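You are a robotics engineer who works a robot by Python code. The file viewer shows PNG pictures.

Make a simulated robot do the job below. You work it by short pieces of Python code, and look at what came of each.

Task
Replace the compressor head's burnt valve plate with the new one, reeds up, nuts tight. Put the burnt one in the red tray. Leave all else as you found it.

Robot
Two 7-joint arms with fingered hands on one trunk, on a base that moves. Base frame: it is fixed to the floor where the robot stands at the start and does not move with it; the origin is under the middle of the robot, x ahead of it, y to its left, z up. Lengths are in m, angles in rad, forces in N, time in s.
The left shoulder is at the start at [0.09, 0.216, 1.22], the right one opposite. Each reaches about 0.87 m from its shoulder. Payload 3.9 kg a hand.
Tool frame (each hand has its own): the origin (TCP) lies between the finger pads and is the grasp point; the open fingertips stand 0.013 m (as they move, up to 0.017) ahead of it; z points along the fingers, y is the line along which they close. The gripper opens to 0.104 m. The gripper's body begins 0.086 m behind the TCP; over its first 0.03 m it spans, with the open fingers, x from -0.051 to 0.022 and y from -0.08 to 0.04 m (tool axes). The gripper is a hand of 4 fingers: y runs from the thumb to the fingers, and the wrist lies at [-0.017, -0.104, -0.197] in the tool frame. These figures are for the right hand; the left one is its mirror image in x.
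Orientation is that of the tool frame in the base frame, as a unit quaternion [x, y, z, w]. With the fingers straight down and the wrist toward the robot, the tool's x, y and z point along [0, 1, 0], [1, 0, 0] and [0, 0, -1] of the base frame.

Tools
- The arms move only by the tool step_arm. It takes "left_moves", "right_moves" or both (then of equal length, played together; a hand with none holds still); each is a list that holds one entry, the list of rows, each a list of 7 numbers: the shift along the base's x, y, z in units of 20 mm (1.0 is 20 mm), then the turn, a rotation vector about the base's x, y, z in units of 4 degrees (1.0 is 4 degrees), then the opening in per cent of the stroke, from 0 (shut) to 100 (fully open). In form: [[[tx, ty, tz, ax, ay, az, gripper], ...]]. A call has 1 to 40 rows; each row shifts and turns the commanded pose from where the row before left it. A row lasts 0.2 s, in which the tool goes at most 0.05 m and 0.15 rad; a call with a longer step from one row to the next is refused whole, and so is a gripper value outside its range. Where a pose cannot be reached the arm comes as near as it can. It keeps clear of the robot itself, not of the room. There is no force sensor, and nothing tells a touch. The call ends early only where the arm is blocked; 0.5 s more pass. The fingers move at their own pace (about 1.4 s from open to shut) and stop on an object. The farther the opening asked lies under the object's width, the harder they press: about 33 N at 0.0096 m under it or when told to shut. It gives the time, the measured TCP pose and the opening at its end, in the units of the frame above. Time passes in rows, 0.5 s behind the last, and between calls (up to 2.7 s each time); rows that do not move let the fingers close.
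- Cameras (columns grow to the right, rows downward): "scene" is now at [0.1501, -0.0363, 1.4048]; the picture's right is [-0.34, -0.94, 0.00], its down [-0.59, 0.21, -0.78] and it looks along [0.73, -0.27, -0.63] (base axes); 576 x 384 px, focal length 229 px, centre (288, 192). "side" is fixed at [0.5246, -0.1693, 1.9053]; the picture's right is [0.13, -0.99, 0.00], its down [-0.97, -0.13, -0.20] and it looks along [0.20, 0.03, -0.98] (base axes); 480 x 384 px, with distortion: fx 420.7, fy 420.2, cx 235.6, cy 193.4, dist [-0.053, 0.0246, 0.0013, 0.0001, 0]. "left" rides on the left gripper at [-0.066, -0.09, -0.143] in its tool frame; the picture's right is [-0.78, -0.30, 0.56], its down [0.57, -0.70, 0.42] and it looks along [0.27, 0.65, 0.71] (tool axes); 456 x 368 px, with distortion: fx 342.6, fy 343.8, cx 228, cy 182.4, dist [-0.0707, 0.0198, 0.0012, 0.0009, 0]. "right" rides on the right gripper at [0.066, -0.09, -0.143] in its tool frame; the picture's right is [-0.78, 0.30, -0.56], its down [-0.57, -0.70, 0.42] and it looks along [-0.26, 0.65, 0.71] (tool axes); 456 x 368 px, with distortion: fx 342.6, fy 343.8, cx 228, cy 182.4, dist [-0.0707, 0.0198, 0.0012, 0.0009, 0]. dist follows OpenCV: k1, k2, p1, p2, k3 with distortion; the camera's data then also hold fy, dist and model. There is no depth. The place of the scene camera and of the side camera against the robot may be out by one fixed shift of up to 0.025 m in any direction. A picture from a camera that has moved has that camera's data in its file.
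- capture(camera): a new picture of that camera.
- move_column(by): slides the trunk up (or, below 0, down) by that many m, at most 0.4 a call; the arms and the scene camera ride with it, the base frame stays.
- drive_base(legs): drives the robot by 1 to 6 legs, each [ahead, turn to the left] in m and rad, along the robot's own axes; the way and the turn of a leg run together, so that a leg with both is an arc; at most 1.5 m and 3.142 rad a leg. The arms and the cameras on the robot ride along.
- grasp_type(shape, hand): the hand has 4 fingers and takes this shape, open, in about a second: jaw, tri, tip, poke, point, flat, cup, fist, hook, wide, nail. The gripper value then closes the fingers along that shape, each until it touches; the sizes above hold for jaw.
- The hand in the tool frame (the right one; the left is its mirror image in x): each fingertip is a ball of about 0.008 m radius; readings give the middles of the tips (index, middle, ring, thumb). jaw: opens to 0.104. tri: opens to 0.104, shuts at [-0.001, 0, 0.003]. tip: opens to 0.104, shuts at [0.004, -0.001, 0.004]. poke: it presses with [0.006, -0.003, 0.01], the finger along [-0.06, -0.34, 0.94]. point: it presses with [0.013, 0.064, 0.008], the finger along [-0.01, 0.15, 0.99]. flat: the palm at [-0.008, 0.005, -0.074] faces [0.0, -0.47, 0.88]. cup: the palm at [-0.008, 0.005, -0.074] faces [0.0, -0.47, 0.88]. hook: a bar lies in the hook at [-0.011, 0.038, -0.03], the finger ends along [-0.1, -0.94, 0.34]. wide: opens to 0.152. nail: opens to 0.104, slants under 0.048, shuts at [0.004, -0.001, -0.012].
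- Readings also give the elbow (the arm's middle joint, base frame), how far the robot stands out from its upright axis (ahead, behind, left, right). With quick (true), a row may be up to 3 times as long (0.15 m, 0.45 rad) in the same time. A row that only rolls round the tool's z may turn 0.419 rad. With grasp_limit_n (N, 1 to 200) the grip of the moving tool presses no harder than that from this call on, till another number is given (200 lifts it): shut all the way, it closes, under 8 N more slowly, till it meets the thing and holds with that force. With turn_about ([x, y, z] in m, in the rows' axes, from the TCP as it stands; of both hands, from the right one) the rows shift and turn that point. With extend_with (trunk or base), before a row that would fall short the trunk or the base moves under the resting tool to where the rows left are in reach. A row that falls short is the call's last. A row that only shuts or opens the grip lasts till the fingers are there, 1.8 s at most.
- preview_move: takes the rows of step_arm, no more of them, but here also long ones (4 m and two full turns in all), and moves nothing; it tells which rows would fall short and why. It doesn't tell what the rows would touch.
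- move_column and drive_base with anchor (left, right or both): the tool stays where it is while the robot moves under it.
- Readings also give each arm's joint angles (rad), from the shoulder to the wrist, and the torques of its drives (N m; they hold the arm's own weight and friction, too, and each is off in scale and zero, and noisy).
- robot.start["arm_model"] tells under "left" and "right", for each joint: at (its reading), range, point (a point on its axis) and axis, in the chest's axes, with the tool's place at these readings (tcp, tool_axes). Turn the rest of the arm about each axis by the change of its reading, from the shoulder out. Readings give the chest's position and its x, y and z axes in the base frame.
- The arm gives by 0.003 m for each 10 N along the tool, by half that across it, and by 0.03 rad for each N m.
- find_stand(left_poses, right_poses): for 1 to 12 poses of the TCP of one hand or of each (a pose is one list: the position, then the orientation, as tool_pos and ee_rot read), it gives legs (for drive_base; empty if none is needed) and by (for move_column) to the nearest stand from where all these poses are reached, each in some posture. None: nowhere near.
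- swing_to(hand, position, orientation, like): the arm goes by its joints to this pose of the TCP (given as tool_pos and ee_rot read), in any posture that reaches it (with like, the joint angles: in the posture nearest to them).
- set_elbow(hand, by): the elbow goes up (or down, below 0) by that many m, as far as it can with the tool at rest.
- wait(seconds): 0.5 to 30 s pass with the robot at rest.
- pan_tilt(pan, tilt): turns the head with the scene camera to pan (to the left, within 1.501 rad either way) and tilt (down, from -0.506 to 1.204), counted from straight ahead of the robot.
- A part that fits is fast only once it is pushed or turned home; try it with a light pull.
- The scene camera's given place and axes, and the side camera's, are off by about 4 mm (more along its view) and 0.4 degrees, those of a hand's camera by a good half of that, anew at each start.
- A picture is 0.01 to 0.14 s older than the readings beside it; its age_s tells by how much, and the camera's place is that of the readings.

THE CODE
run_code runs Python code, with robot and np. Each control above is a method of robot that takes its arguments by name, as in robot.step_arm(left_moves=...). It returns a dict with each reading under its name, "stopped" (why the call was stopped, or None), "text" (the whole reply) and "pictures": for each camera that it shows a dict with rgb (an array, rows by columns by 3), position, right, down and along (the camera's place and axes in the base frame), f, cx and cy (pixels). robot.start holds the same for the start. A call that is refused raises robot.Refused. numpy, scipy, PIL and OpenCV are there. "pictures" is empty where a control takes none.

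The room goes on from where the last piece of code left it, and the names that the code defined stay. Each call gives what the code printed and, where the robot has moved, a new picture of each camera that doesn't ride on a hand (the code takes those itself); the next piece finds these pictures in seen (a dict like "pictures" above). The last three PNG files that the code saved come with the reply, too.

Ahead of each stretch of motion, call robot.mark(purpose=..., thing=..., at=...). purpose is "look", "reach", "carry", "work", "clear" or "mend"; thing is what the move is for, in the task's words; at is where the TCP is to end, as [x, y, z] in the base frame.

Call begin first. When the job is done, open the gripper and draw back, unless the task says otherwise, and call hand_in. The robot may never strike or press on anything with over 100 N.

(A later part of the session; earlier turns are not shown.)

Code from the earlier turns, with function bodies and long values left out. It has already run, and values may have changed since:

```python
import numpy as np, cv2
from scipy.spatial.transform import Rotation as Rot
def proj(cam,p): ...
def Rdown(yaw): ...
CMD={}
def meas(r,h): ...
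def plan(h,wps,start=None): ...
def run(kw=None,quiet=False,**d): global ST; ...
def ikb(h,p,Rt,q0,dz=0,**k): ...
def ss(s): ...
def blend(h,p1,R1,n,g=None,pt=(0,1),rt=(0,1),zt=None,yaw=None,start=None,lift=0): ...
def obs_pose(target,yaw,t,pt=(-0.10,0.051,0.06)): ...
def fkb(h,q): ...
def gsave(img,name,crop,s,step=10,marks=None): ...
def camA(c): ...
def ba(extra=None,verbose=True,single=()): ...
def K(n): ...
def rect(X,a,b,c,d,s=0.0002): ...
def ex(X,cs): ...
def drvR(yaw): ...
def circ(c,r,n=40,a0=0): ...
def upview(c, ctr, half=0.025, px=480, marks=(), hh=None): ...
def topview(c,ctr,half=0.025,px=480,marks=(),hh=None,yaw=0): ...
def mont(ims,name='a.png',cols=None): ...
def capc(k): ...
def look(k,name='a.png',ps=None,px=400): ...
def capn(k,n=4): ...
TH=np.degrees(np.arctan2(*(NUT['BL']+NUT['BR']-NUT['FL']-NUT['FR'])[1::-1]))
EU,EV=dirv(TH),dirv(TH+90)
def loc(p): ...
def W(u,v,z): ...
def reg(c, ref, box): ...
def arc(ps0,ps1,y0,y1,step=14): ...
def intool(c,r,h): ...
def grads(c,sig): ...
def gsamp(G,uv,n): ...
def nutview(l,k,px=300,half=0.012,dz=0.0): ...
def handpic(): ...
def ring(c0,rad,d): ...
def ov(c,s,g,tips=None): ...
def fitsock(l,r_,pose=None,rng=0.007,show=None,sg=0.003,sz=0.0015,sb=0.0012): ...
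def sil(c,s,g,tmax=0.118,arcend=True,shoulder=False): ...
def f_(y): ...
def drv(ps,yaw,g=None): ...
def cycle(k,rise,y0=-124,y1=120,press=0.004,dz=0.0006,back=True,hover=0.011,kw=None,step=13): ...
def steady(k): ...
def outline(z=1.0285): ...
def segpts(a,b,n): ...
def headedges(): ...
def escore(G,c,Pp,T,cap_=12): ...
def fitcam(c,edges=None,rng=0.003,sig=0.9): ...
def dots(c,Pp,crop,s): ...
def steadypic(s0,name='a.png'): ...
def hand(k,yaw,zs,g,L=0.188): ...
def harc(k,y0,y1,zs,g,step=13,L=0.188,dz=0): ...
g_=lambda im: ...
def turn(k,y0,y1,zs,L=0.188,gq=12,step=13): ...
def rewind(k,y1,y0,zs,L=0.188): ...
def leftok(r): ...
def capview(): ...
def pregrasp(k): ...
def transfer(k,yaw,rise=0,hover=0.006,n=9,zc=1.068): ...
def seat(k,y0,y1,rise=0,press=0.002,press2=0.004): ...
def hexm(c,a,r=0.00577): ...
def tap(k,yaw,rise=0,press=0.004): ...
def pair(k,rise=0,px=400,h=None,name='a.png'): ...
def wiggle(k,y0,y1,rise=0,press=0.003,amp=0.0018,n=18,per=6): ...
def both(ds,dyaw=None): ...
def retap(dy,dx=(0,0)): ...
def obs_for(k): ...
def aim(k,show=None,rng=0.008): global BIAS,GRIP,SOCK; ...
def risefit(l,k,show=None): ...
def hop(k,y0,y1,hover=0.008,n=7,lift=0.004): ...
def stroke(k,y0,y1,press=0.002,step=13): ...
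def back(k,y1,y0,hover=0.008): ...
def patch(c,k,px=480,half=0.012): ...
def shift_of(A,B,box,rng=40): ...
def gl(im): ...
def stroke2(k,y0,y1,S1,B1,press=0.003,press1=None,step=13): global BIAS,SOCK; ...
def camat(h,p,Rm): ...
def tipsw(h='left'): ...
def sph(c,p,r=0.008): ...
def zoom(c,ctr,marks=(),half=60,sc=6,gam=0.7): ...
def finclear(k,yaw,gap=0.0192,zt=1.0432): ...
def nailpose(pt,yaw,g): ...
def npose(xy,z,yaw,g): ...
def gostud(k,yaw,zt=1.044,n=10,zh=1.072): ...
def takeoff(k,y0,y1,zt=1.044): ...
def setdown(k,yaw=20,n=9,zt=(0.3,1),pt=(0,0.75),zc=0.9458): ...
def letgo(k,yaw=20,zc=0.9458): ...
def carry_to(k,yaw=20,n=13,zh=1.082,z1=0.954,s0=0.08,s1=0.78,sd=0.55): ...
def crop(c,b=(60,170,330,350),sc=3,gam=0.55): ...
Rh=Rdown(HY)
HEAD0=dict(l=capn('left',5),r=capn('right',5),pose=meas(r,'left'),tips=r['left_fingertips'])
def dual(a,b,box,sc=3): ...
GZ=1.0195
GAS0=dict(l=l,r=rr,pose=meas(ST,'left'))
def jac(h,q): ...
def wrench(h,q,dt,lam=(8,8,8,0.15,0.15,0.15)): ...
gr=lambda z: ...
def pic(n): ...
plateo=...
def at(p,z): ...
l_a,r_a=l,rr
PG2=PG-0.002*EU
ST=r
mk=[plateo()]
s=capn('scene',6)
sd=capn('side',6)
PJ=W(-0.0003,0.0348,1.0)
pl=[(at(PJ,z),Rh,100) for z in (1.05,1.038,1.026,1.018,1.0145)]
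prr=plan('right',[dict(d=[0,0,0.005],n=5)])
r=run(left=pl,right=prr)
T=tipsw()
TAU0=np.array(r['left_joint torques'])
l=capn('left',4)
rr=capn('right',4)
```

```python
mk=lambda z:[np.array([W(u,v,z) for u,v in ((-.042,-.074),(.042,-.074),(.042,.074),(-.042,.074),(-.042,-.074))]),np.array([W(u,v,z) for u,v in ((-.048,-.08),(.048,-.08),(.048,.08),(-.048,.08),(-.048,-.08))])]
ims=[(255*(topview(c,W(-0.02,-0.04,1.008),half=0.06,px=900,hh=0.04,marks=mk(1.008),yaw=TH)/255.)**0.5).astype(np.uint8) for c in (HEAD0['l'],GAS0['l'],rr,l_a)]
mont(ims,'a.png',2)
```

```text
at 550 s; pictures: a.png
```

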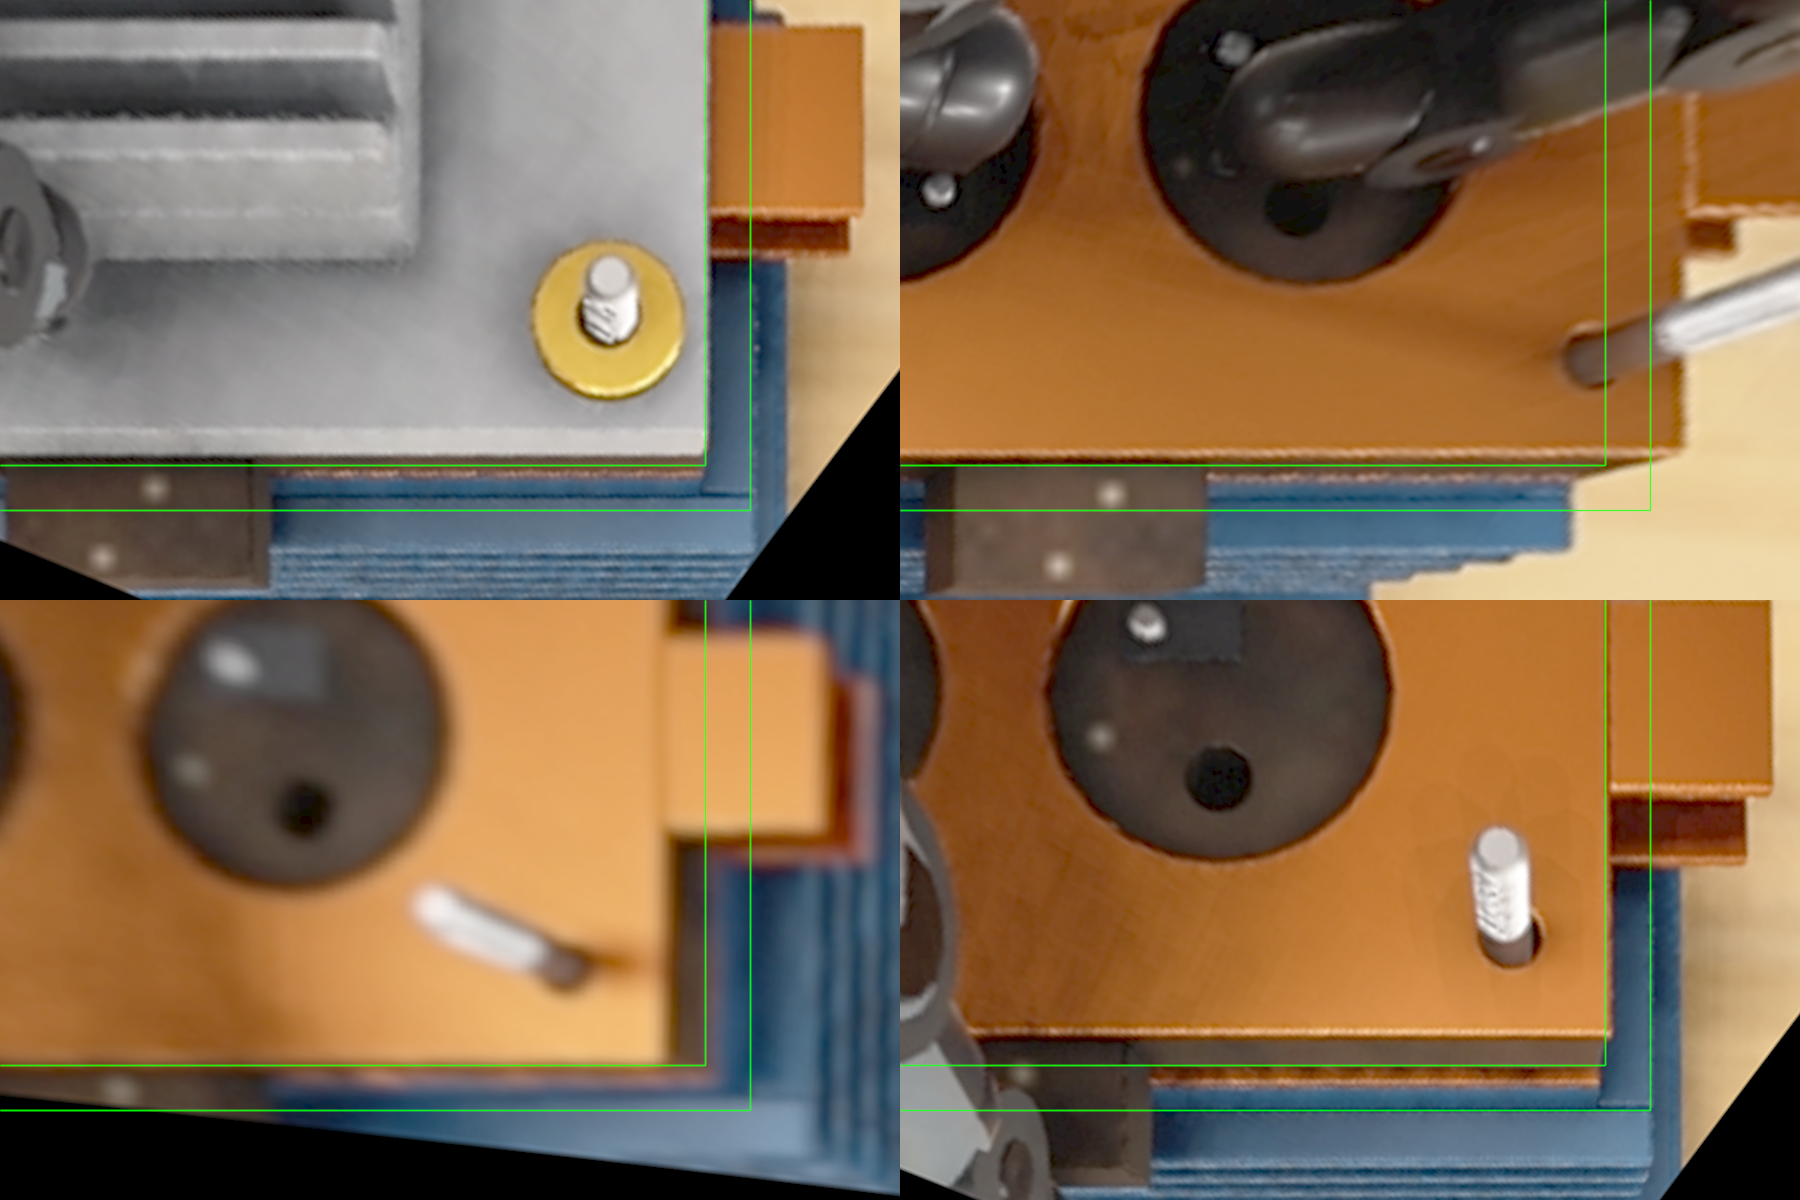

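```python
r=run(left=[(at(PJ,1.0165),Rh,100),(at(PJ,1.0165),Rh,0)]);print(r['left_fingertips'],r['left_width']);T=tipsw();print(np.round([loc(t) for t in T],4))
print(wrench('left',r['left_joint angles'],np.array(r['left_joint torques'])-TAU0))
PL0=dict(l=capn('left',5),r=capn('right',5),pose=meas(r,'left'),tips=r['left_fingertips'],tau=r['left_joint torques'])
robot.mark(purpose='carry',thing='burnt valve plate',at=[float(x) for x in at(PJ,1.06)])
r=run(left=[(at(PJ,z),Rh,0) for z in (1.0185,1.0215,1.0245)]);print(r['left_fingertips'],r['left_width']);T=tipsw();print(np.round([loc(t) for t in T],4))
print(wrench('left',r['left_joint angles'],np.array(r['left_joint torques'])-TAU0))
l=capn('left',4);rr=capn('right',4)
mont([dual(PL0['l'],l,(150,60,456,368),3),dual(PL0['r'],rr,(0,0,200,208),4)],'a.png')
```

```text
left p [ 0.6722 -0.1585  1.0174] err mm [0.1 1.7 0.9] rot err deg [ 0.    0.   -0.07] w 0.0832 
   q [1.018, 0.339, -1.471, 1.649, 0.565, -1.834, 2.327] tau [9.94, 1.31, 4.49, 4.33, -1.04, -0.34, -0.02]
[[-0.012, 0.0525, 0.0047], [0.0107, 0.0493, 0.0045], [0.0337, 0.0486, 0.0004], [0.0003, -0.0504, 0.0029]] 0.0832
[[ 0.0529  0.0243  1.0127]
 [ 0.0497  0.047   1.0129]
 [ 0.049   0.07    1.017 ]
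 [-0.05    0.0367  1.0145]]
(array([-0.27,  0.21,  0.66,  0.04,  0.04,  0.01]), array([0.52, 0.69, 0.62, 0.12, 0.11, 0.07]))
left p [ 0.672 -0.161  1.024] err mm [-0.1 -0.8 -0.5] rot err deg [ 0.22  0.12 -0.16] w 0.0762 
   q [1.021, 0.342, -1.459, 1.662, 0.572, -1.85, 2.321] tau [11.91, 1.92, 5.68, 3.39, -1.74, -0.89, 0.08]
[[-0.0109, 0.0452, 0.0047], [0.0104, 0.0461, 0.0041], [0.0345, 0.0455, -0.0004], [0.0009, -0.0431, 0.0034]] 0.0762
[[ 0.0445  0.023   1.0192]
 [ 0.0454  0.0443  1.0199]
 [ 0.0449  0.0684  1.0245]
 [-0.0438  0.0351  1.0206]]
(array([ 1.85, -0.57,  3.87,  0.15, -0.01,  0.11]), array([0.52, 0.69, 0.61, 0.12, 0.11, 0.07]))
at 554 s; pictures: scene, side, a.png
```

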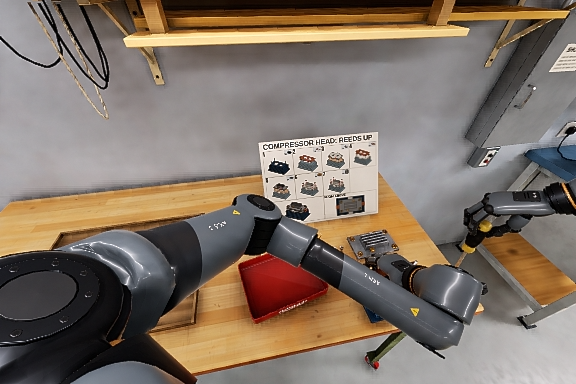

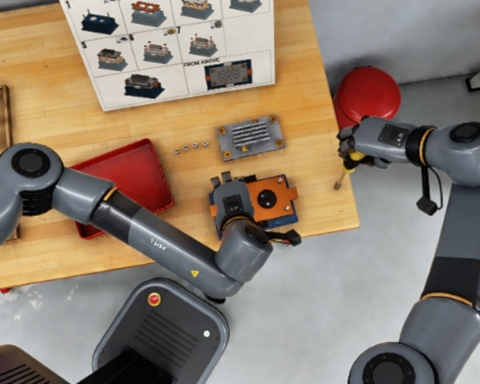

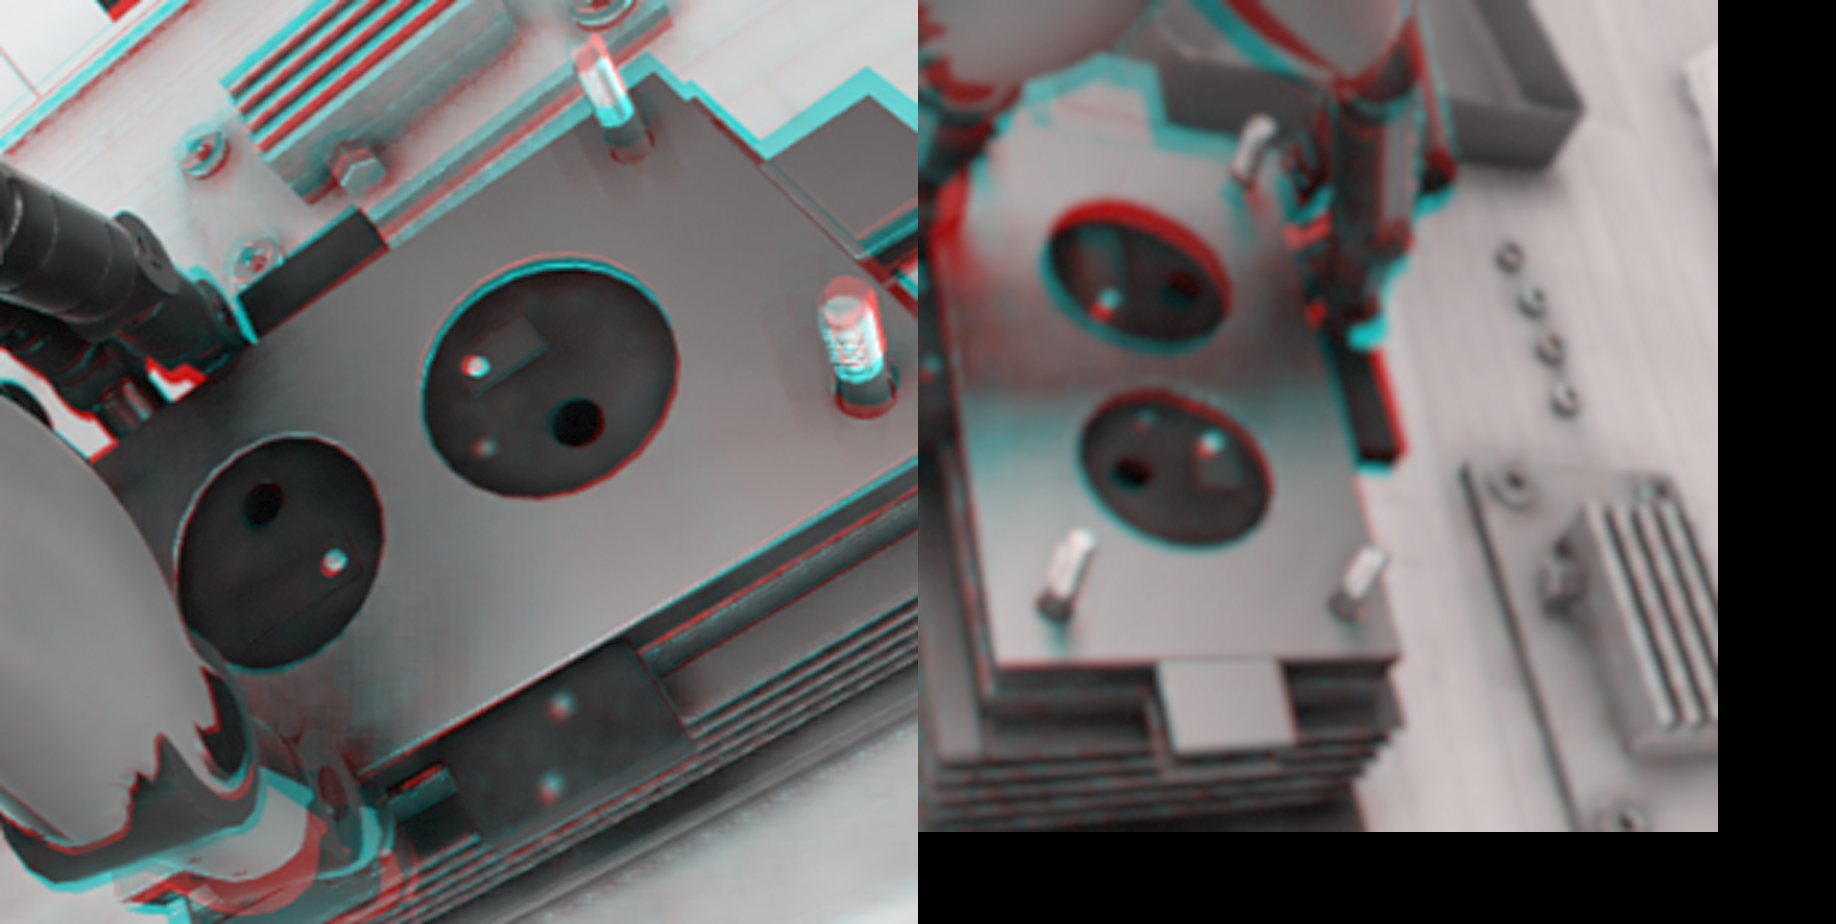

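```python
from scipy.optimize import minimize
RC=np.c_[EU,EV,[0,0,1.]]
def polyedges(pts,step=0.003,trim=0.0015):
    P_,T_=[],[]
    for a,b in zip(pts[:-1],pts[1:]):
        a=np.array(a,float);b=np.array(b,float);L=np.linalg.norm(b-a);t=(b-a)/L;n=max(2,int(L/step))
        for s_ in np.linspace(trim,L-trim,n): P_.append(a+t*s_);T_.append(t)
    return np.array(P_),np.array(T_)
def circedges(c,r,n=36):
    a=np.linspace(0,2*np.pi,n,endpoint=False);return np.array(c)+r*np.c_[np.cos(a),np.sin(a),0*a],np.c_[-np.sin(a),np.cos(a),0*a]
def cat(L): return np.vstack([x[0] for x in L]),np.vstack([x[1] for x in L])
GOUT=[(-.042,-.074),(-.0125,-.074),(-.0125,-.094),(.0125,-.094),(.0125,-.074),(.042,-.074),(.042,.074),(.0125,.074),(.0125,.094),(-.0125,.094),(-.0125,.074),(-.042,.074),(-.042,-.074)]
GM=cat([polyedges([(u,v,0) for u,v in GOUT])]+[circedges((0,s_*0.027,0),0.0208,40) for s_ in (1,-1)])
def posed(M,p,Rm): return p+M[0]@Rm.T,M[1]@Rm.T
def handmask(c):
    g=c['rgb'].astype(int);return None
def fitpose(cams,M,p0,R0_,sig=(2.0,0.9),prior=(0.01,0.01,0.01,0.2,0.2,0.2),cap_=14,masks=None,w=None,free=None):
    x=np.zeros(6);sc_=np.array([1e-3]*3+[0.012]*3);free=np.arange(6) if free is None else np.array(free)
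    def pose(x): return p0+R0_@x[:3],R0_@Rot.from_rotvec(x[3:]).as_matrix()
    for sg in sig:
        Gs=[grads(c,sg) for c in cams];oks=[]
        for i,c in enumerate(cams):
            uv=proj(c,posed(M,*pose(x))[0]);H,W_=c['rgb'].shape[:2];ok=(uv[:,0]>5)&(uv[:,0]<W_-5)&(uv[:,1]>5)&(uv[:,1]<H-5)
            if masks and masks[i] is not None: ok&=~masks[i][np.clip(uv[:,1].astype(int),0,H-1),np.clip(uv[:,0].astype(int),0,W_-1)]
            oks.append(ok)
        def f(y):
            xx=x.copy();xx[free]=y*sc_[free];P_,T_=posed(M,*pose(xx))
            return -sum((w[i] if w else 1)*escore(G,c,P_[ok],T_[ok],cap_*1.2/sg) for i,(G,c,ok) in enumerate(zip(Gs,cams,oks)))*sg+0.1*np.sum((xx/np.array(prior))**2)
        y=x[free]/sc_[free]
        for _ in range(2):
            o=minimize(f,y,method='Nelder-Mead',options=dict(initial_simplex=np.vstack([y,y+np.eye(len(free))*sg*0.6]),xatol=0.03,fatol=1e-3,maxfev=900));y=o.x
        x[free]=y*sc_[free]
    p,Rm=pose(x);return p,Rm,-o.fun
def show_pose(p,Rm):
    return np.round(loc(p)*1e3,1),np.round(np.degrees(Rot.from_matrix(RC.T@Rm).as_rotvec()),2)
def drawm(c,M,p,Rm,box=None,sc=3,gam=0.6,extra=()):
    x0,y0,x1,y1=box or (0,0,c['rgb'].shape[1],c['rgb'].shape[0]);im=cv2.resize(c['rgb'][y0:y1,x0:x1],None,fx=sc,fy=sc,interpolation=cv2.INTER_CUBIC);im=(255*(im/255.)**gam).astype(np.uint8)
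    for q in proj(c,posed(M,p,Rm)[0]): cv2.circle(im,(int((q[0]-x0)*sc),int((q[1]-y0)*sc)),1,(0,255,0),-1)
    for m in extra: cv2.polylines(im,[np.round((proj(c,np.array(m))-[x0,y0])*sc*16).astype(np.int32).reshape(-1,1,2)],False,(255,0,255),1,cv2.LINE_AA,4)
    return im
ML=np.zeros((368,456),np.uint8);cv2.fillPoly(ML,[np.array([(0,100),(140,100),(235,150),(230,190),(180,200),(215,260),(290,340),(290,368),(0,368)])],1);ML=ML>0
a=fitpose([PL0['l']],GM,W(0,0,1.0185),RC,masks=[ML]);print('seated',show_pose(*a[:2]),a[2])
b=fitpose([l],GM,W(0,0,1.023),RC@Rot.from_euler('x',3,degrees=True).as_matrix(),masks=[ML]);print('now',show_pose(*b[:2]),b[2])
mont([drawm(PL0['l'],GM,*a[:2],box=(150,60,456,368)),drawm(l,GM,*b[:2],box=(150,60,456,368))],'a.png')
```

```text
seated (array([  -0. ,    0.9, 1018.5]), array([0.61, 0.58, 0.07])) 16.62428165757127
now (array([  -0.8,   -0.6, 1023.6]), array([ 3.3 ,  0.2 , -0.23])) 16.637115706642376
at 554 s; pictures: a.png
```

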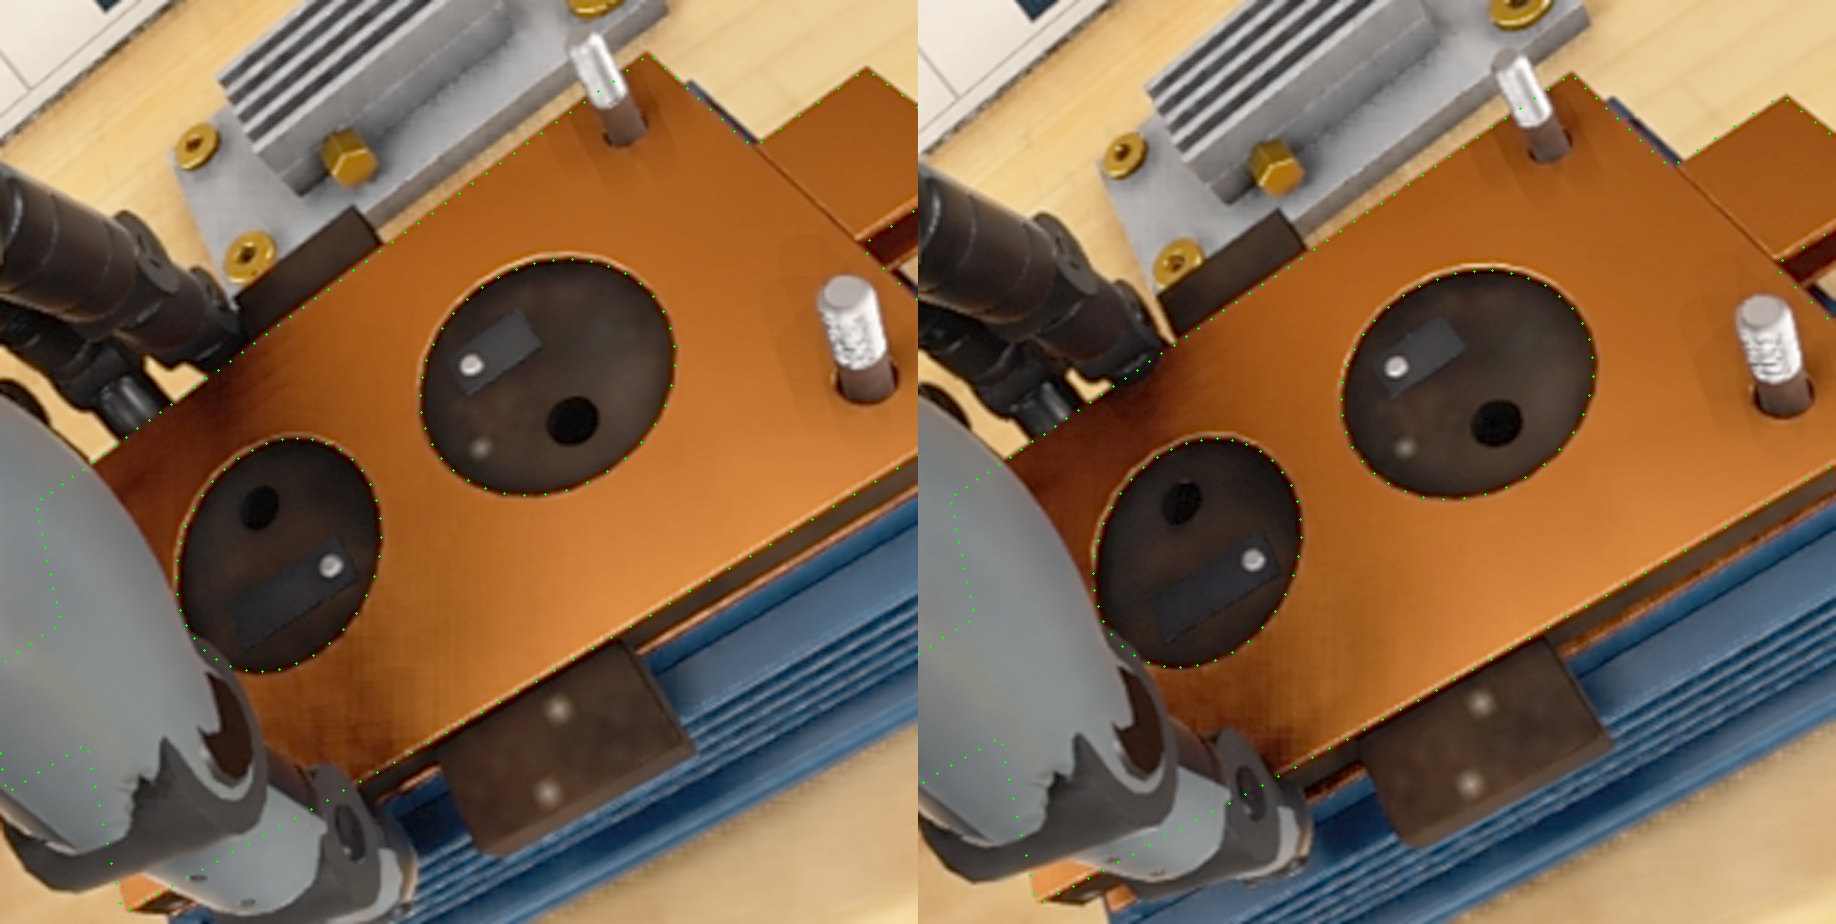

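```python
def Ru(a): return Rot.from_rotvec(EU*np.radians(a)).as_matrix()
def Rv(a): return Rot.from_rotvec(EV*np.radians(a)).as_matrix()
Rp=Ru(-2.7)@Rh
PJ2=PJ-0.0008*EU+0.0005*EV
r=run(left=[(at(PJ2,1.026),Ru(-1.5)@Rh,0)]+[(at(PJ2,z),Rp,0) for z in (1.028,1.031,1.034)]);print(r['left_fingertips'],r['left_width'])
print(wrench('left',r['left_joint angles'],np.array(r['left_joint torques'])-TAU0))
l=capn('left',4);rr=capn('right',4)
b=fitpose([l],GM,W(-0.001,0,1.034),RC@Rot.from_euler('x',1,degrees=True).as_matrix(),masks=[ML]);print('now',show_pose(*b[:2]),b[2])
mont([drawm(l,GM,*b[:2],box=(150,60,456,368)),zoom(rr,W(0,0,GZ),half=112,sc=4,gam=0.55)],'a.png')
```

```text
left p [ 0.6723 -0.1598  1.0298] err mm [ 1.1  0.2 -4.2] rot err deg [ 0.45  0.16 -0.39] w 0.0758 
   q [1.009, 0.372, -1.454, 1.717, 0.536, -1.845, 2.347] tau [13.02, 1.72, 7.21, 5.37, -2.7, -1.19, 0.24]
[[-0.0109, 0.0452, 0.0047], [0.0104, 0.0461, 0.0041], [0.0345, 0.0455, -0.0004], [0.0004, -0.0426, 0.0031]] 0.0758
(array([ 0.45,  1.32, 10.08, -0.19, -0.13,  0.06]), array([0.52, 0.69, 0.61, 0.12, 0.11, 0.07]))
now (array([  -1. ,    1.1, 1029.3]), array([6.43, 2.34, 0.21])) 16.460073878682973
at 555 s; pictures: scene, side, a.png
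```

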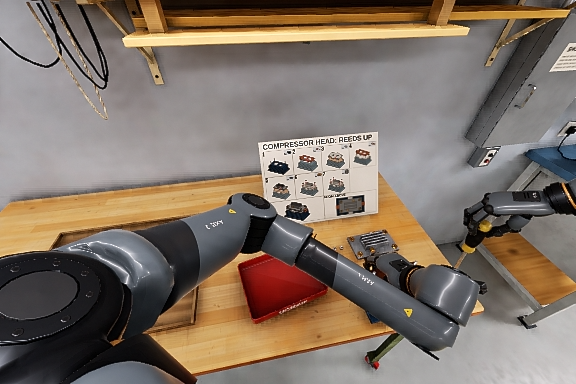

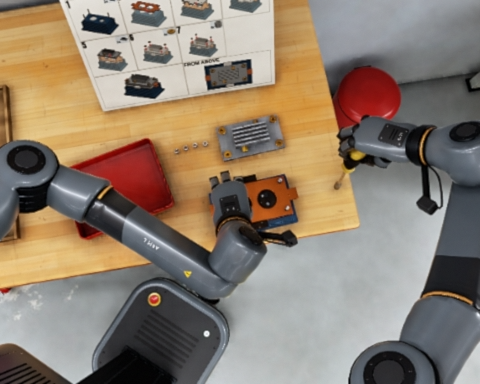

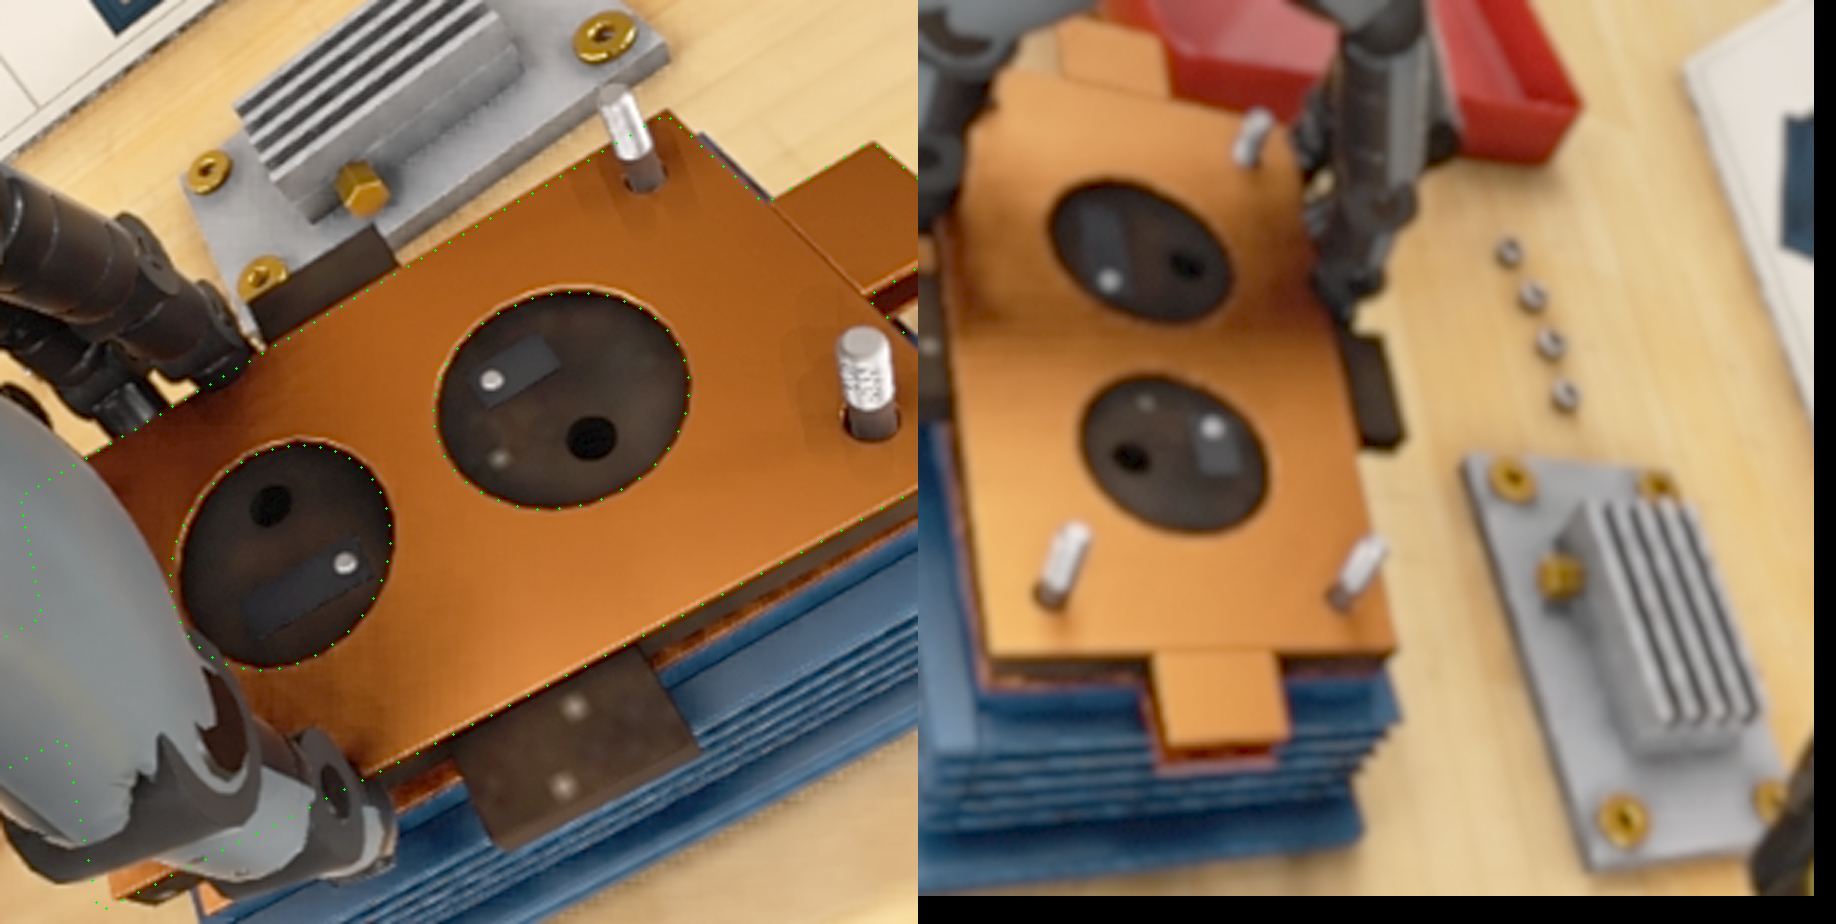

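```python
robot.mark(purpose='mend',thing='burnt valve plate',at=[float(x) for x in W(0,0,1.055)])
r=run(left=[(at(PJ2,1.029),Rp,0),(at(PJ2,1.024),Ru(-1.3)@Rh,0),(at(PJ2,1.020),Rh,0),(at(PJ2,1.0175),Rh,0),(at(PJ2,1.0175),Rh,100)],quiet=True)
print(r['left_fingertips'],r['stopped'])
DY=TH+31.0;Rd=Rdown(DY)
for y_ in (TH+31,TH-19.5):
    print(y_,ikb('left',W(0,0,1.016),Rdown(y_),np.array(ST['left_joint angles']),iters=60),ikb('left',W(0,0,1.06),Rdown(y_),np.array(ST['left_joint angles']),iters=60))
l=capn('left',4);rr=capn('right',4)
b=fitpose([l],GM,W(-0.001,0,1.019),RC,masks=[ML]);print('now',show_pose(*b[:2]),b[2])
mont([drawm(l,GM,*b[:2],box=(150,60,456,368)),zoom(rr,W(0,0,GZ),half=112,sc=4,gam=0.55)],'a.png')
```

```text
[[-0.0122, 0.0598, 0.0035], [0.0106, 0.0601, 0.0035], [0.0351, 0.0595, -0.0003], [0.0009, -0.059, 0.0008]] None
51.84309458598495 (array([ 1.1627,  0.0706, -1.4414,  1.187 ,  0.9057, -1.9125,  2.6954]), np.float64(5.15635826813737e-07)) (array([ 1.4908,  0.1622, -1.6746,  1.3337,  1.3411, -1.7779,  2.8282]), np.float64(4.2967597913040474e-07))
1.3430945859849501 (array([ 1.0679,  0.3644, -1.5224,  1.6237,  0.498 , -1.5999,  2.0611]), np.float64(3.558873051728622e-05)) (array([ 1.1392,  0.4099, -1.4856,  1.7199,  0.5758, -1.6655,  2.0592]), np.float64(4.164372174903587e-05))
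now (array([  -1.5,   -0.3, 1018.9]), array([ 0.01,  0.73, -0.11])) 16.650542579879044
at 558 s; pictures: scene, side, a.png
```

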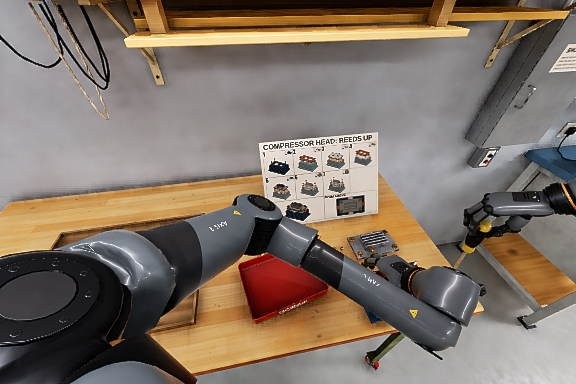

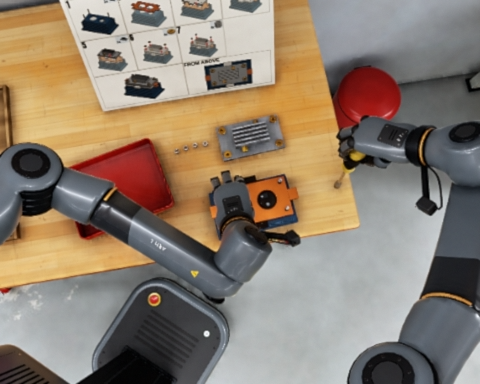

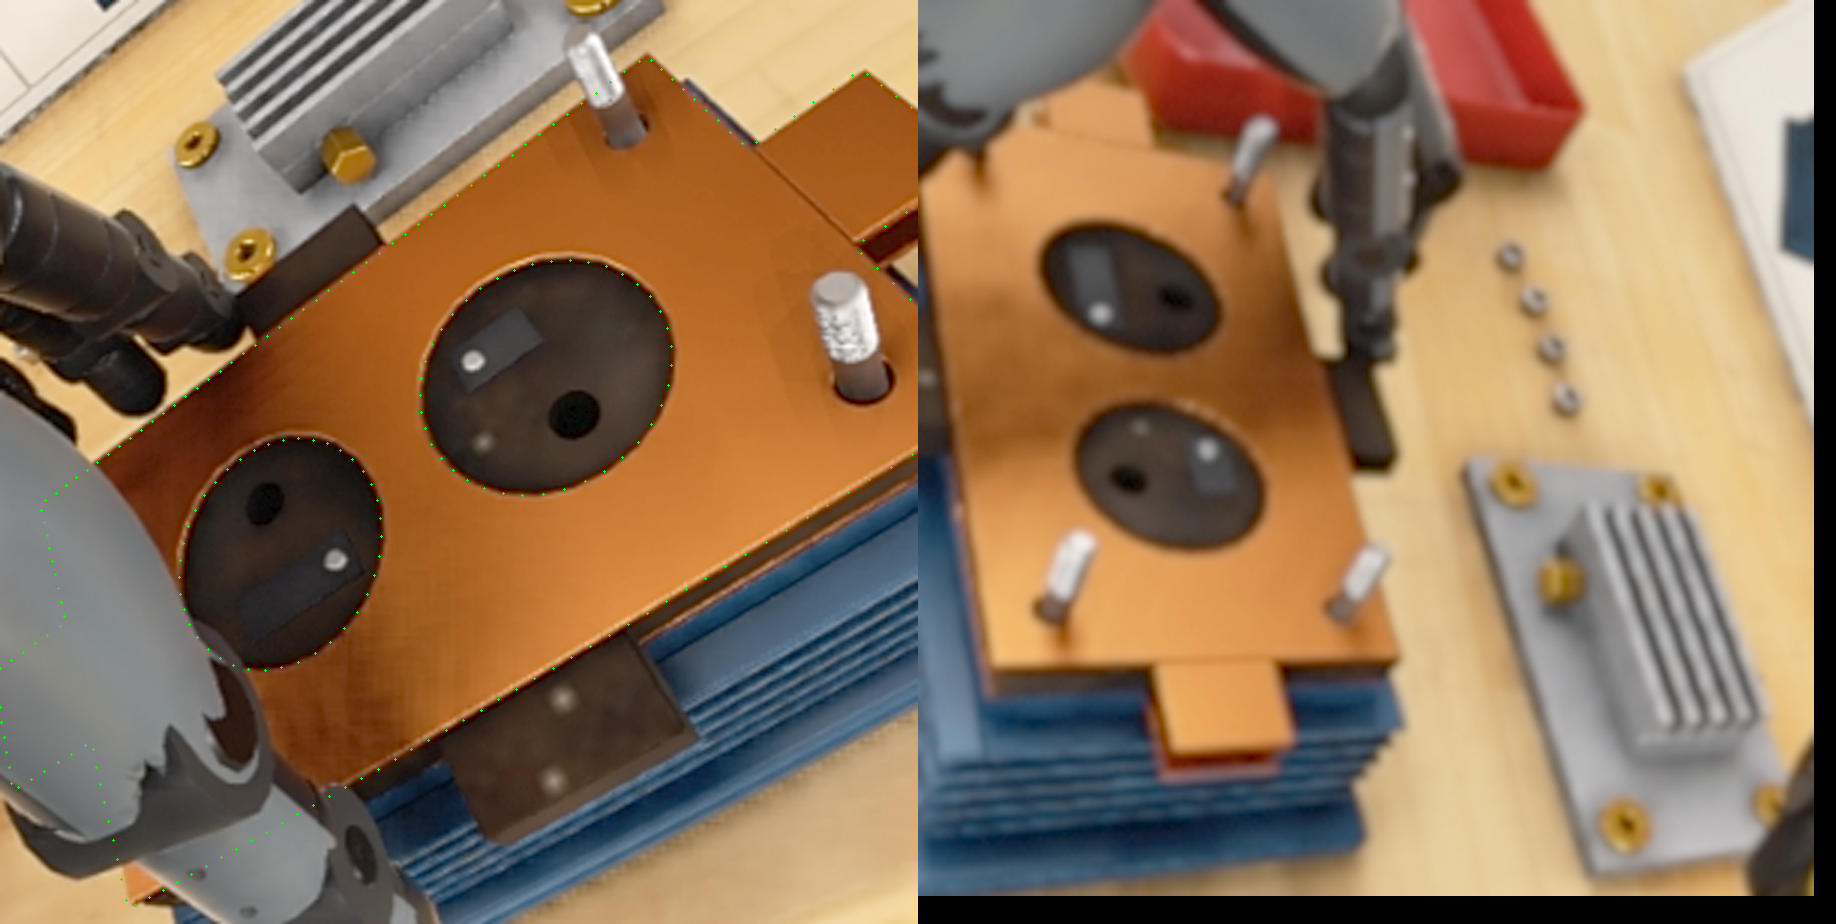

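```python
DY=TH-26.5+5.8;Rd=Rdown(DY)
pc=W(-0.0008,0.0,1.0)-Rd@np.array([-0.006,0,0])
pl=plan('left',[dict(p=at(PJ2,1.034),n=2,ease=False)])
pl+=blend('left',at(pc,1.046),Rd,5,start=pl[-1],zt=(0,0.5))
robot.mark(purpose='mend',thing='burnt valve plate',at=[float(x) for x in at(pc,1.0165)])
r=run(left=pl)
r=robot.grasp_type(shape='tip',hand='left');ST=r;CMD['left'][2]=100
print(r['left_fingertips'],r['left_width'],r['right_fingertips'],r['right_width']);T=tipsw();print(np.round([loc(t) for t in T],4))
l=capn('left',5)
b=fitpose([l],GM,W(-0.001,0,1.0185),RC,masks=[ML],free=[0,1,5]);print('now',show_pose(*b[:2]),b[2])
mont([drawm(l,GM,*b[:2],box=(130,60,456,368),extra=[plateo()])],'a.png')
```

```text
left p [ 0.684  -0.1859  1.0473] err mm [-0.   1.   1.3] rot err deg [0.16 0.16 0.18] w 0.097 
   q [1.115, 0.426, -1.503, 1.73, 0.55, -1.641, 2.053] tau [10.26, 2.15, 5.06, 2.98, -1.07, -0.27, -0.01]
[[-0.012, 0.0581, 0.003], [0.0115, -0.0027, -0.0442], [0.0301, -0.0071, -0.0511], [0.0009, -0.059, 0.0008]] 0.0913 [[0.0087, 0.0139, 0.0035], [-0.0108, 0.0185, 0.0053], [-0.0302, -0.0038, -0.0646], [-0.0037, -0.0174, 0.0016]] 0.013
[[ 0.0516 -0.0256  1.044 ]
 [ 0.0035  0.018   1.0915]
 [ 0.006   0.0369  1.0985]
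 [-0.0531  0.0284  1.0468]]
now (array([  -1.5,   -0.5, 1018.5]), array([0.  , 0.  , 0.37])) 16.67278787679758
at 562 s; pictures: scene, side, a.png
```

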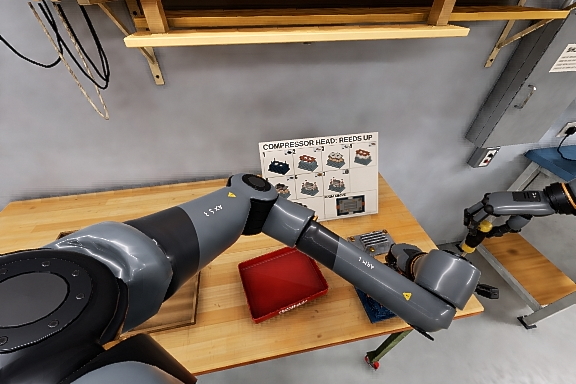

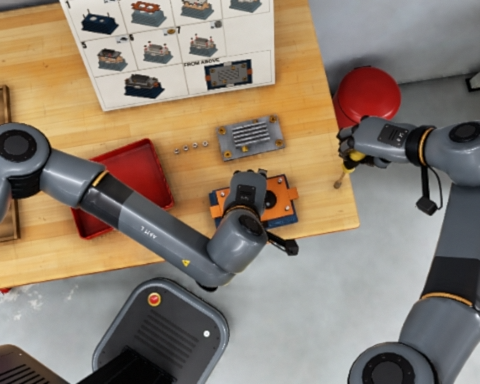

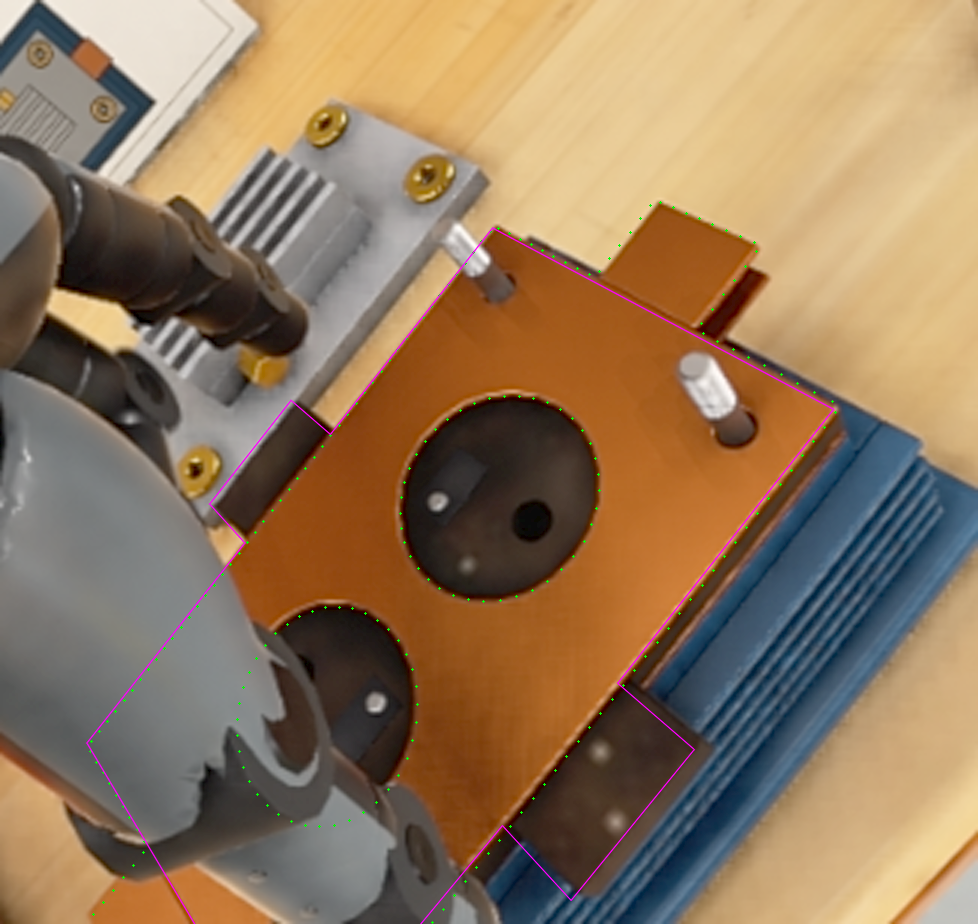

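```python
r_b=rr;rr=capn('right',6);s=capn('scene',6);sd=capn('side',6)
print(ST['right_fingertips'],ST['right_tool_pos'],ST['right_joint torques'],ST['chest position'])
mont([dual(PL0['r'],rr,(60,170,330,368),3),crop(rr,(60,170,330,368)),zoom(s,np.array([0.775,-0.362,1.10]),half=30,sc=9,gam=0.55),zoom(sd,np.array([0.775,-0.362,1.08]),half=30,sc=9,gam=0.55)],'e.png',2)
```

```text
[[0.0087, 0.0139, 0.0035], [-0.0108, 0.0185, 0.0053], [-0.0302, -0.0038, -0.0646], [-0.0037, -0.0174, 0.0016]] [0.771, -0.3653, 1.1428] [25.6, 6.75, 4.34, -6.02, 1.68, 0.4, 0.11] [0.221, 0.0752, 1.4074]
at 566 s; pictures: e.png
```

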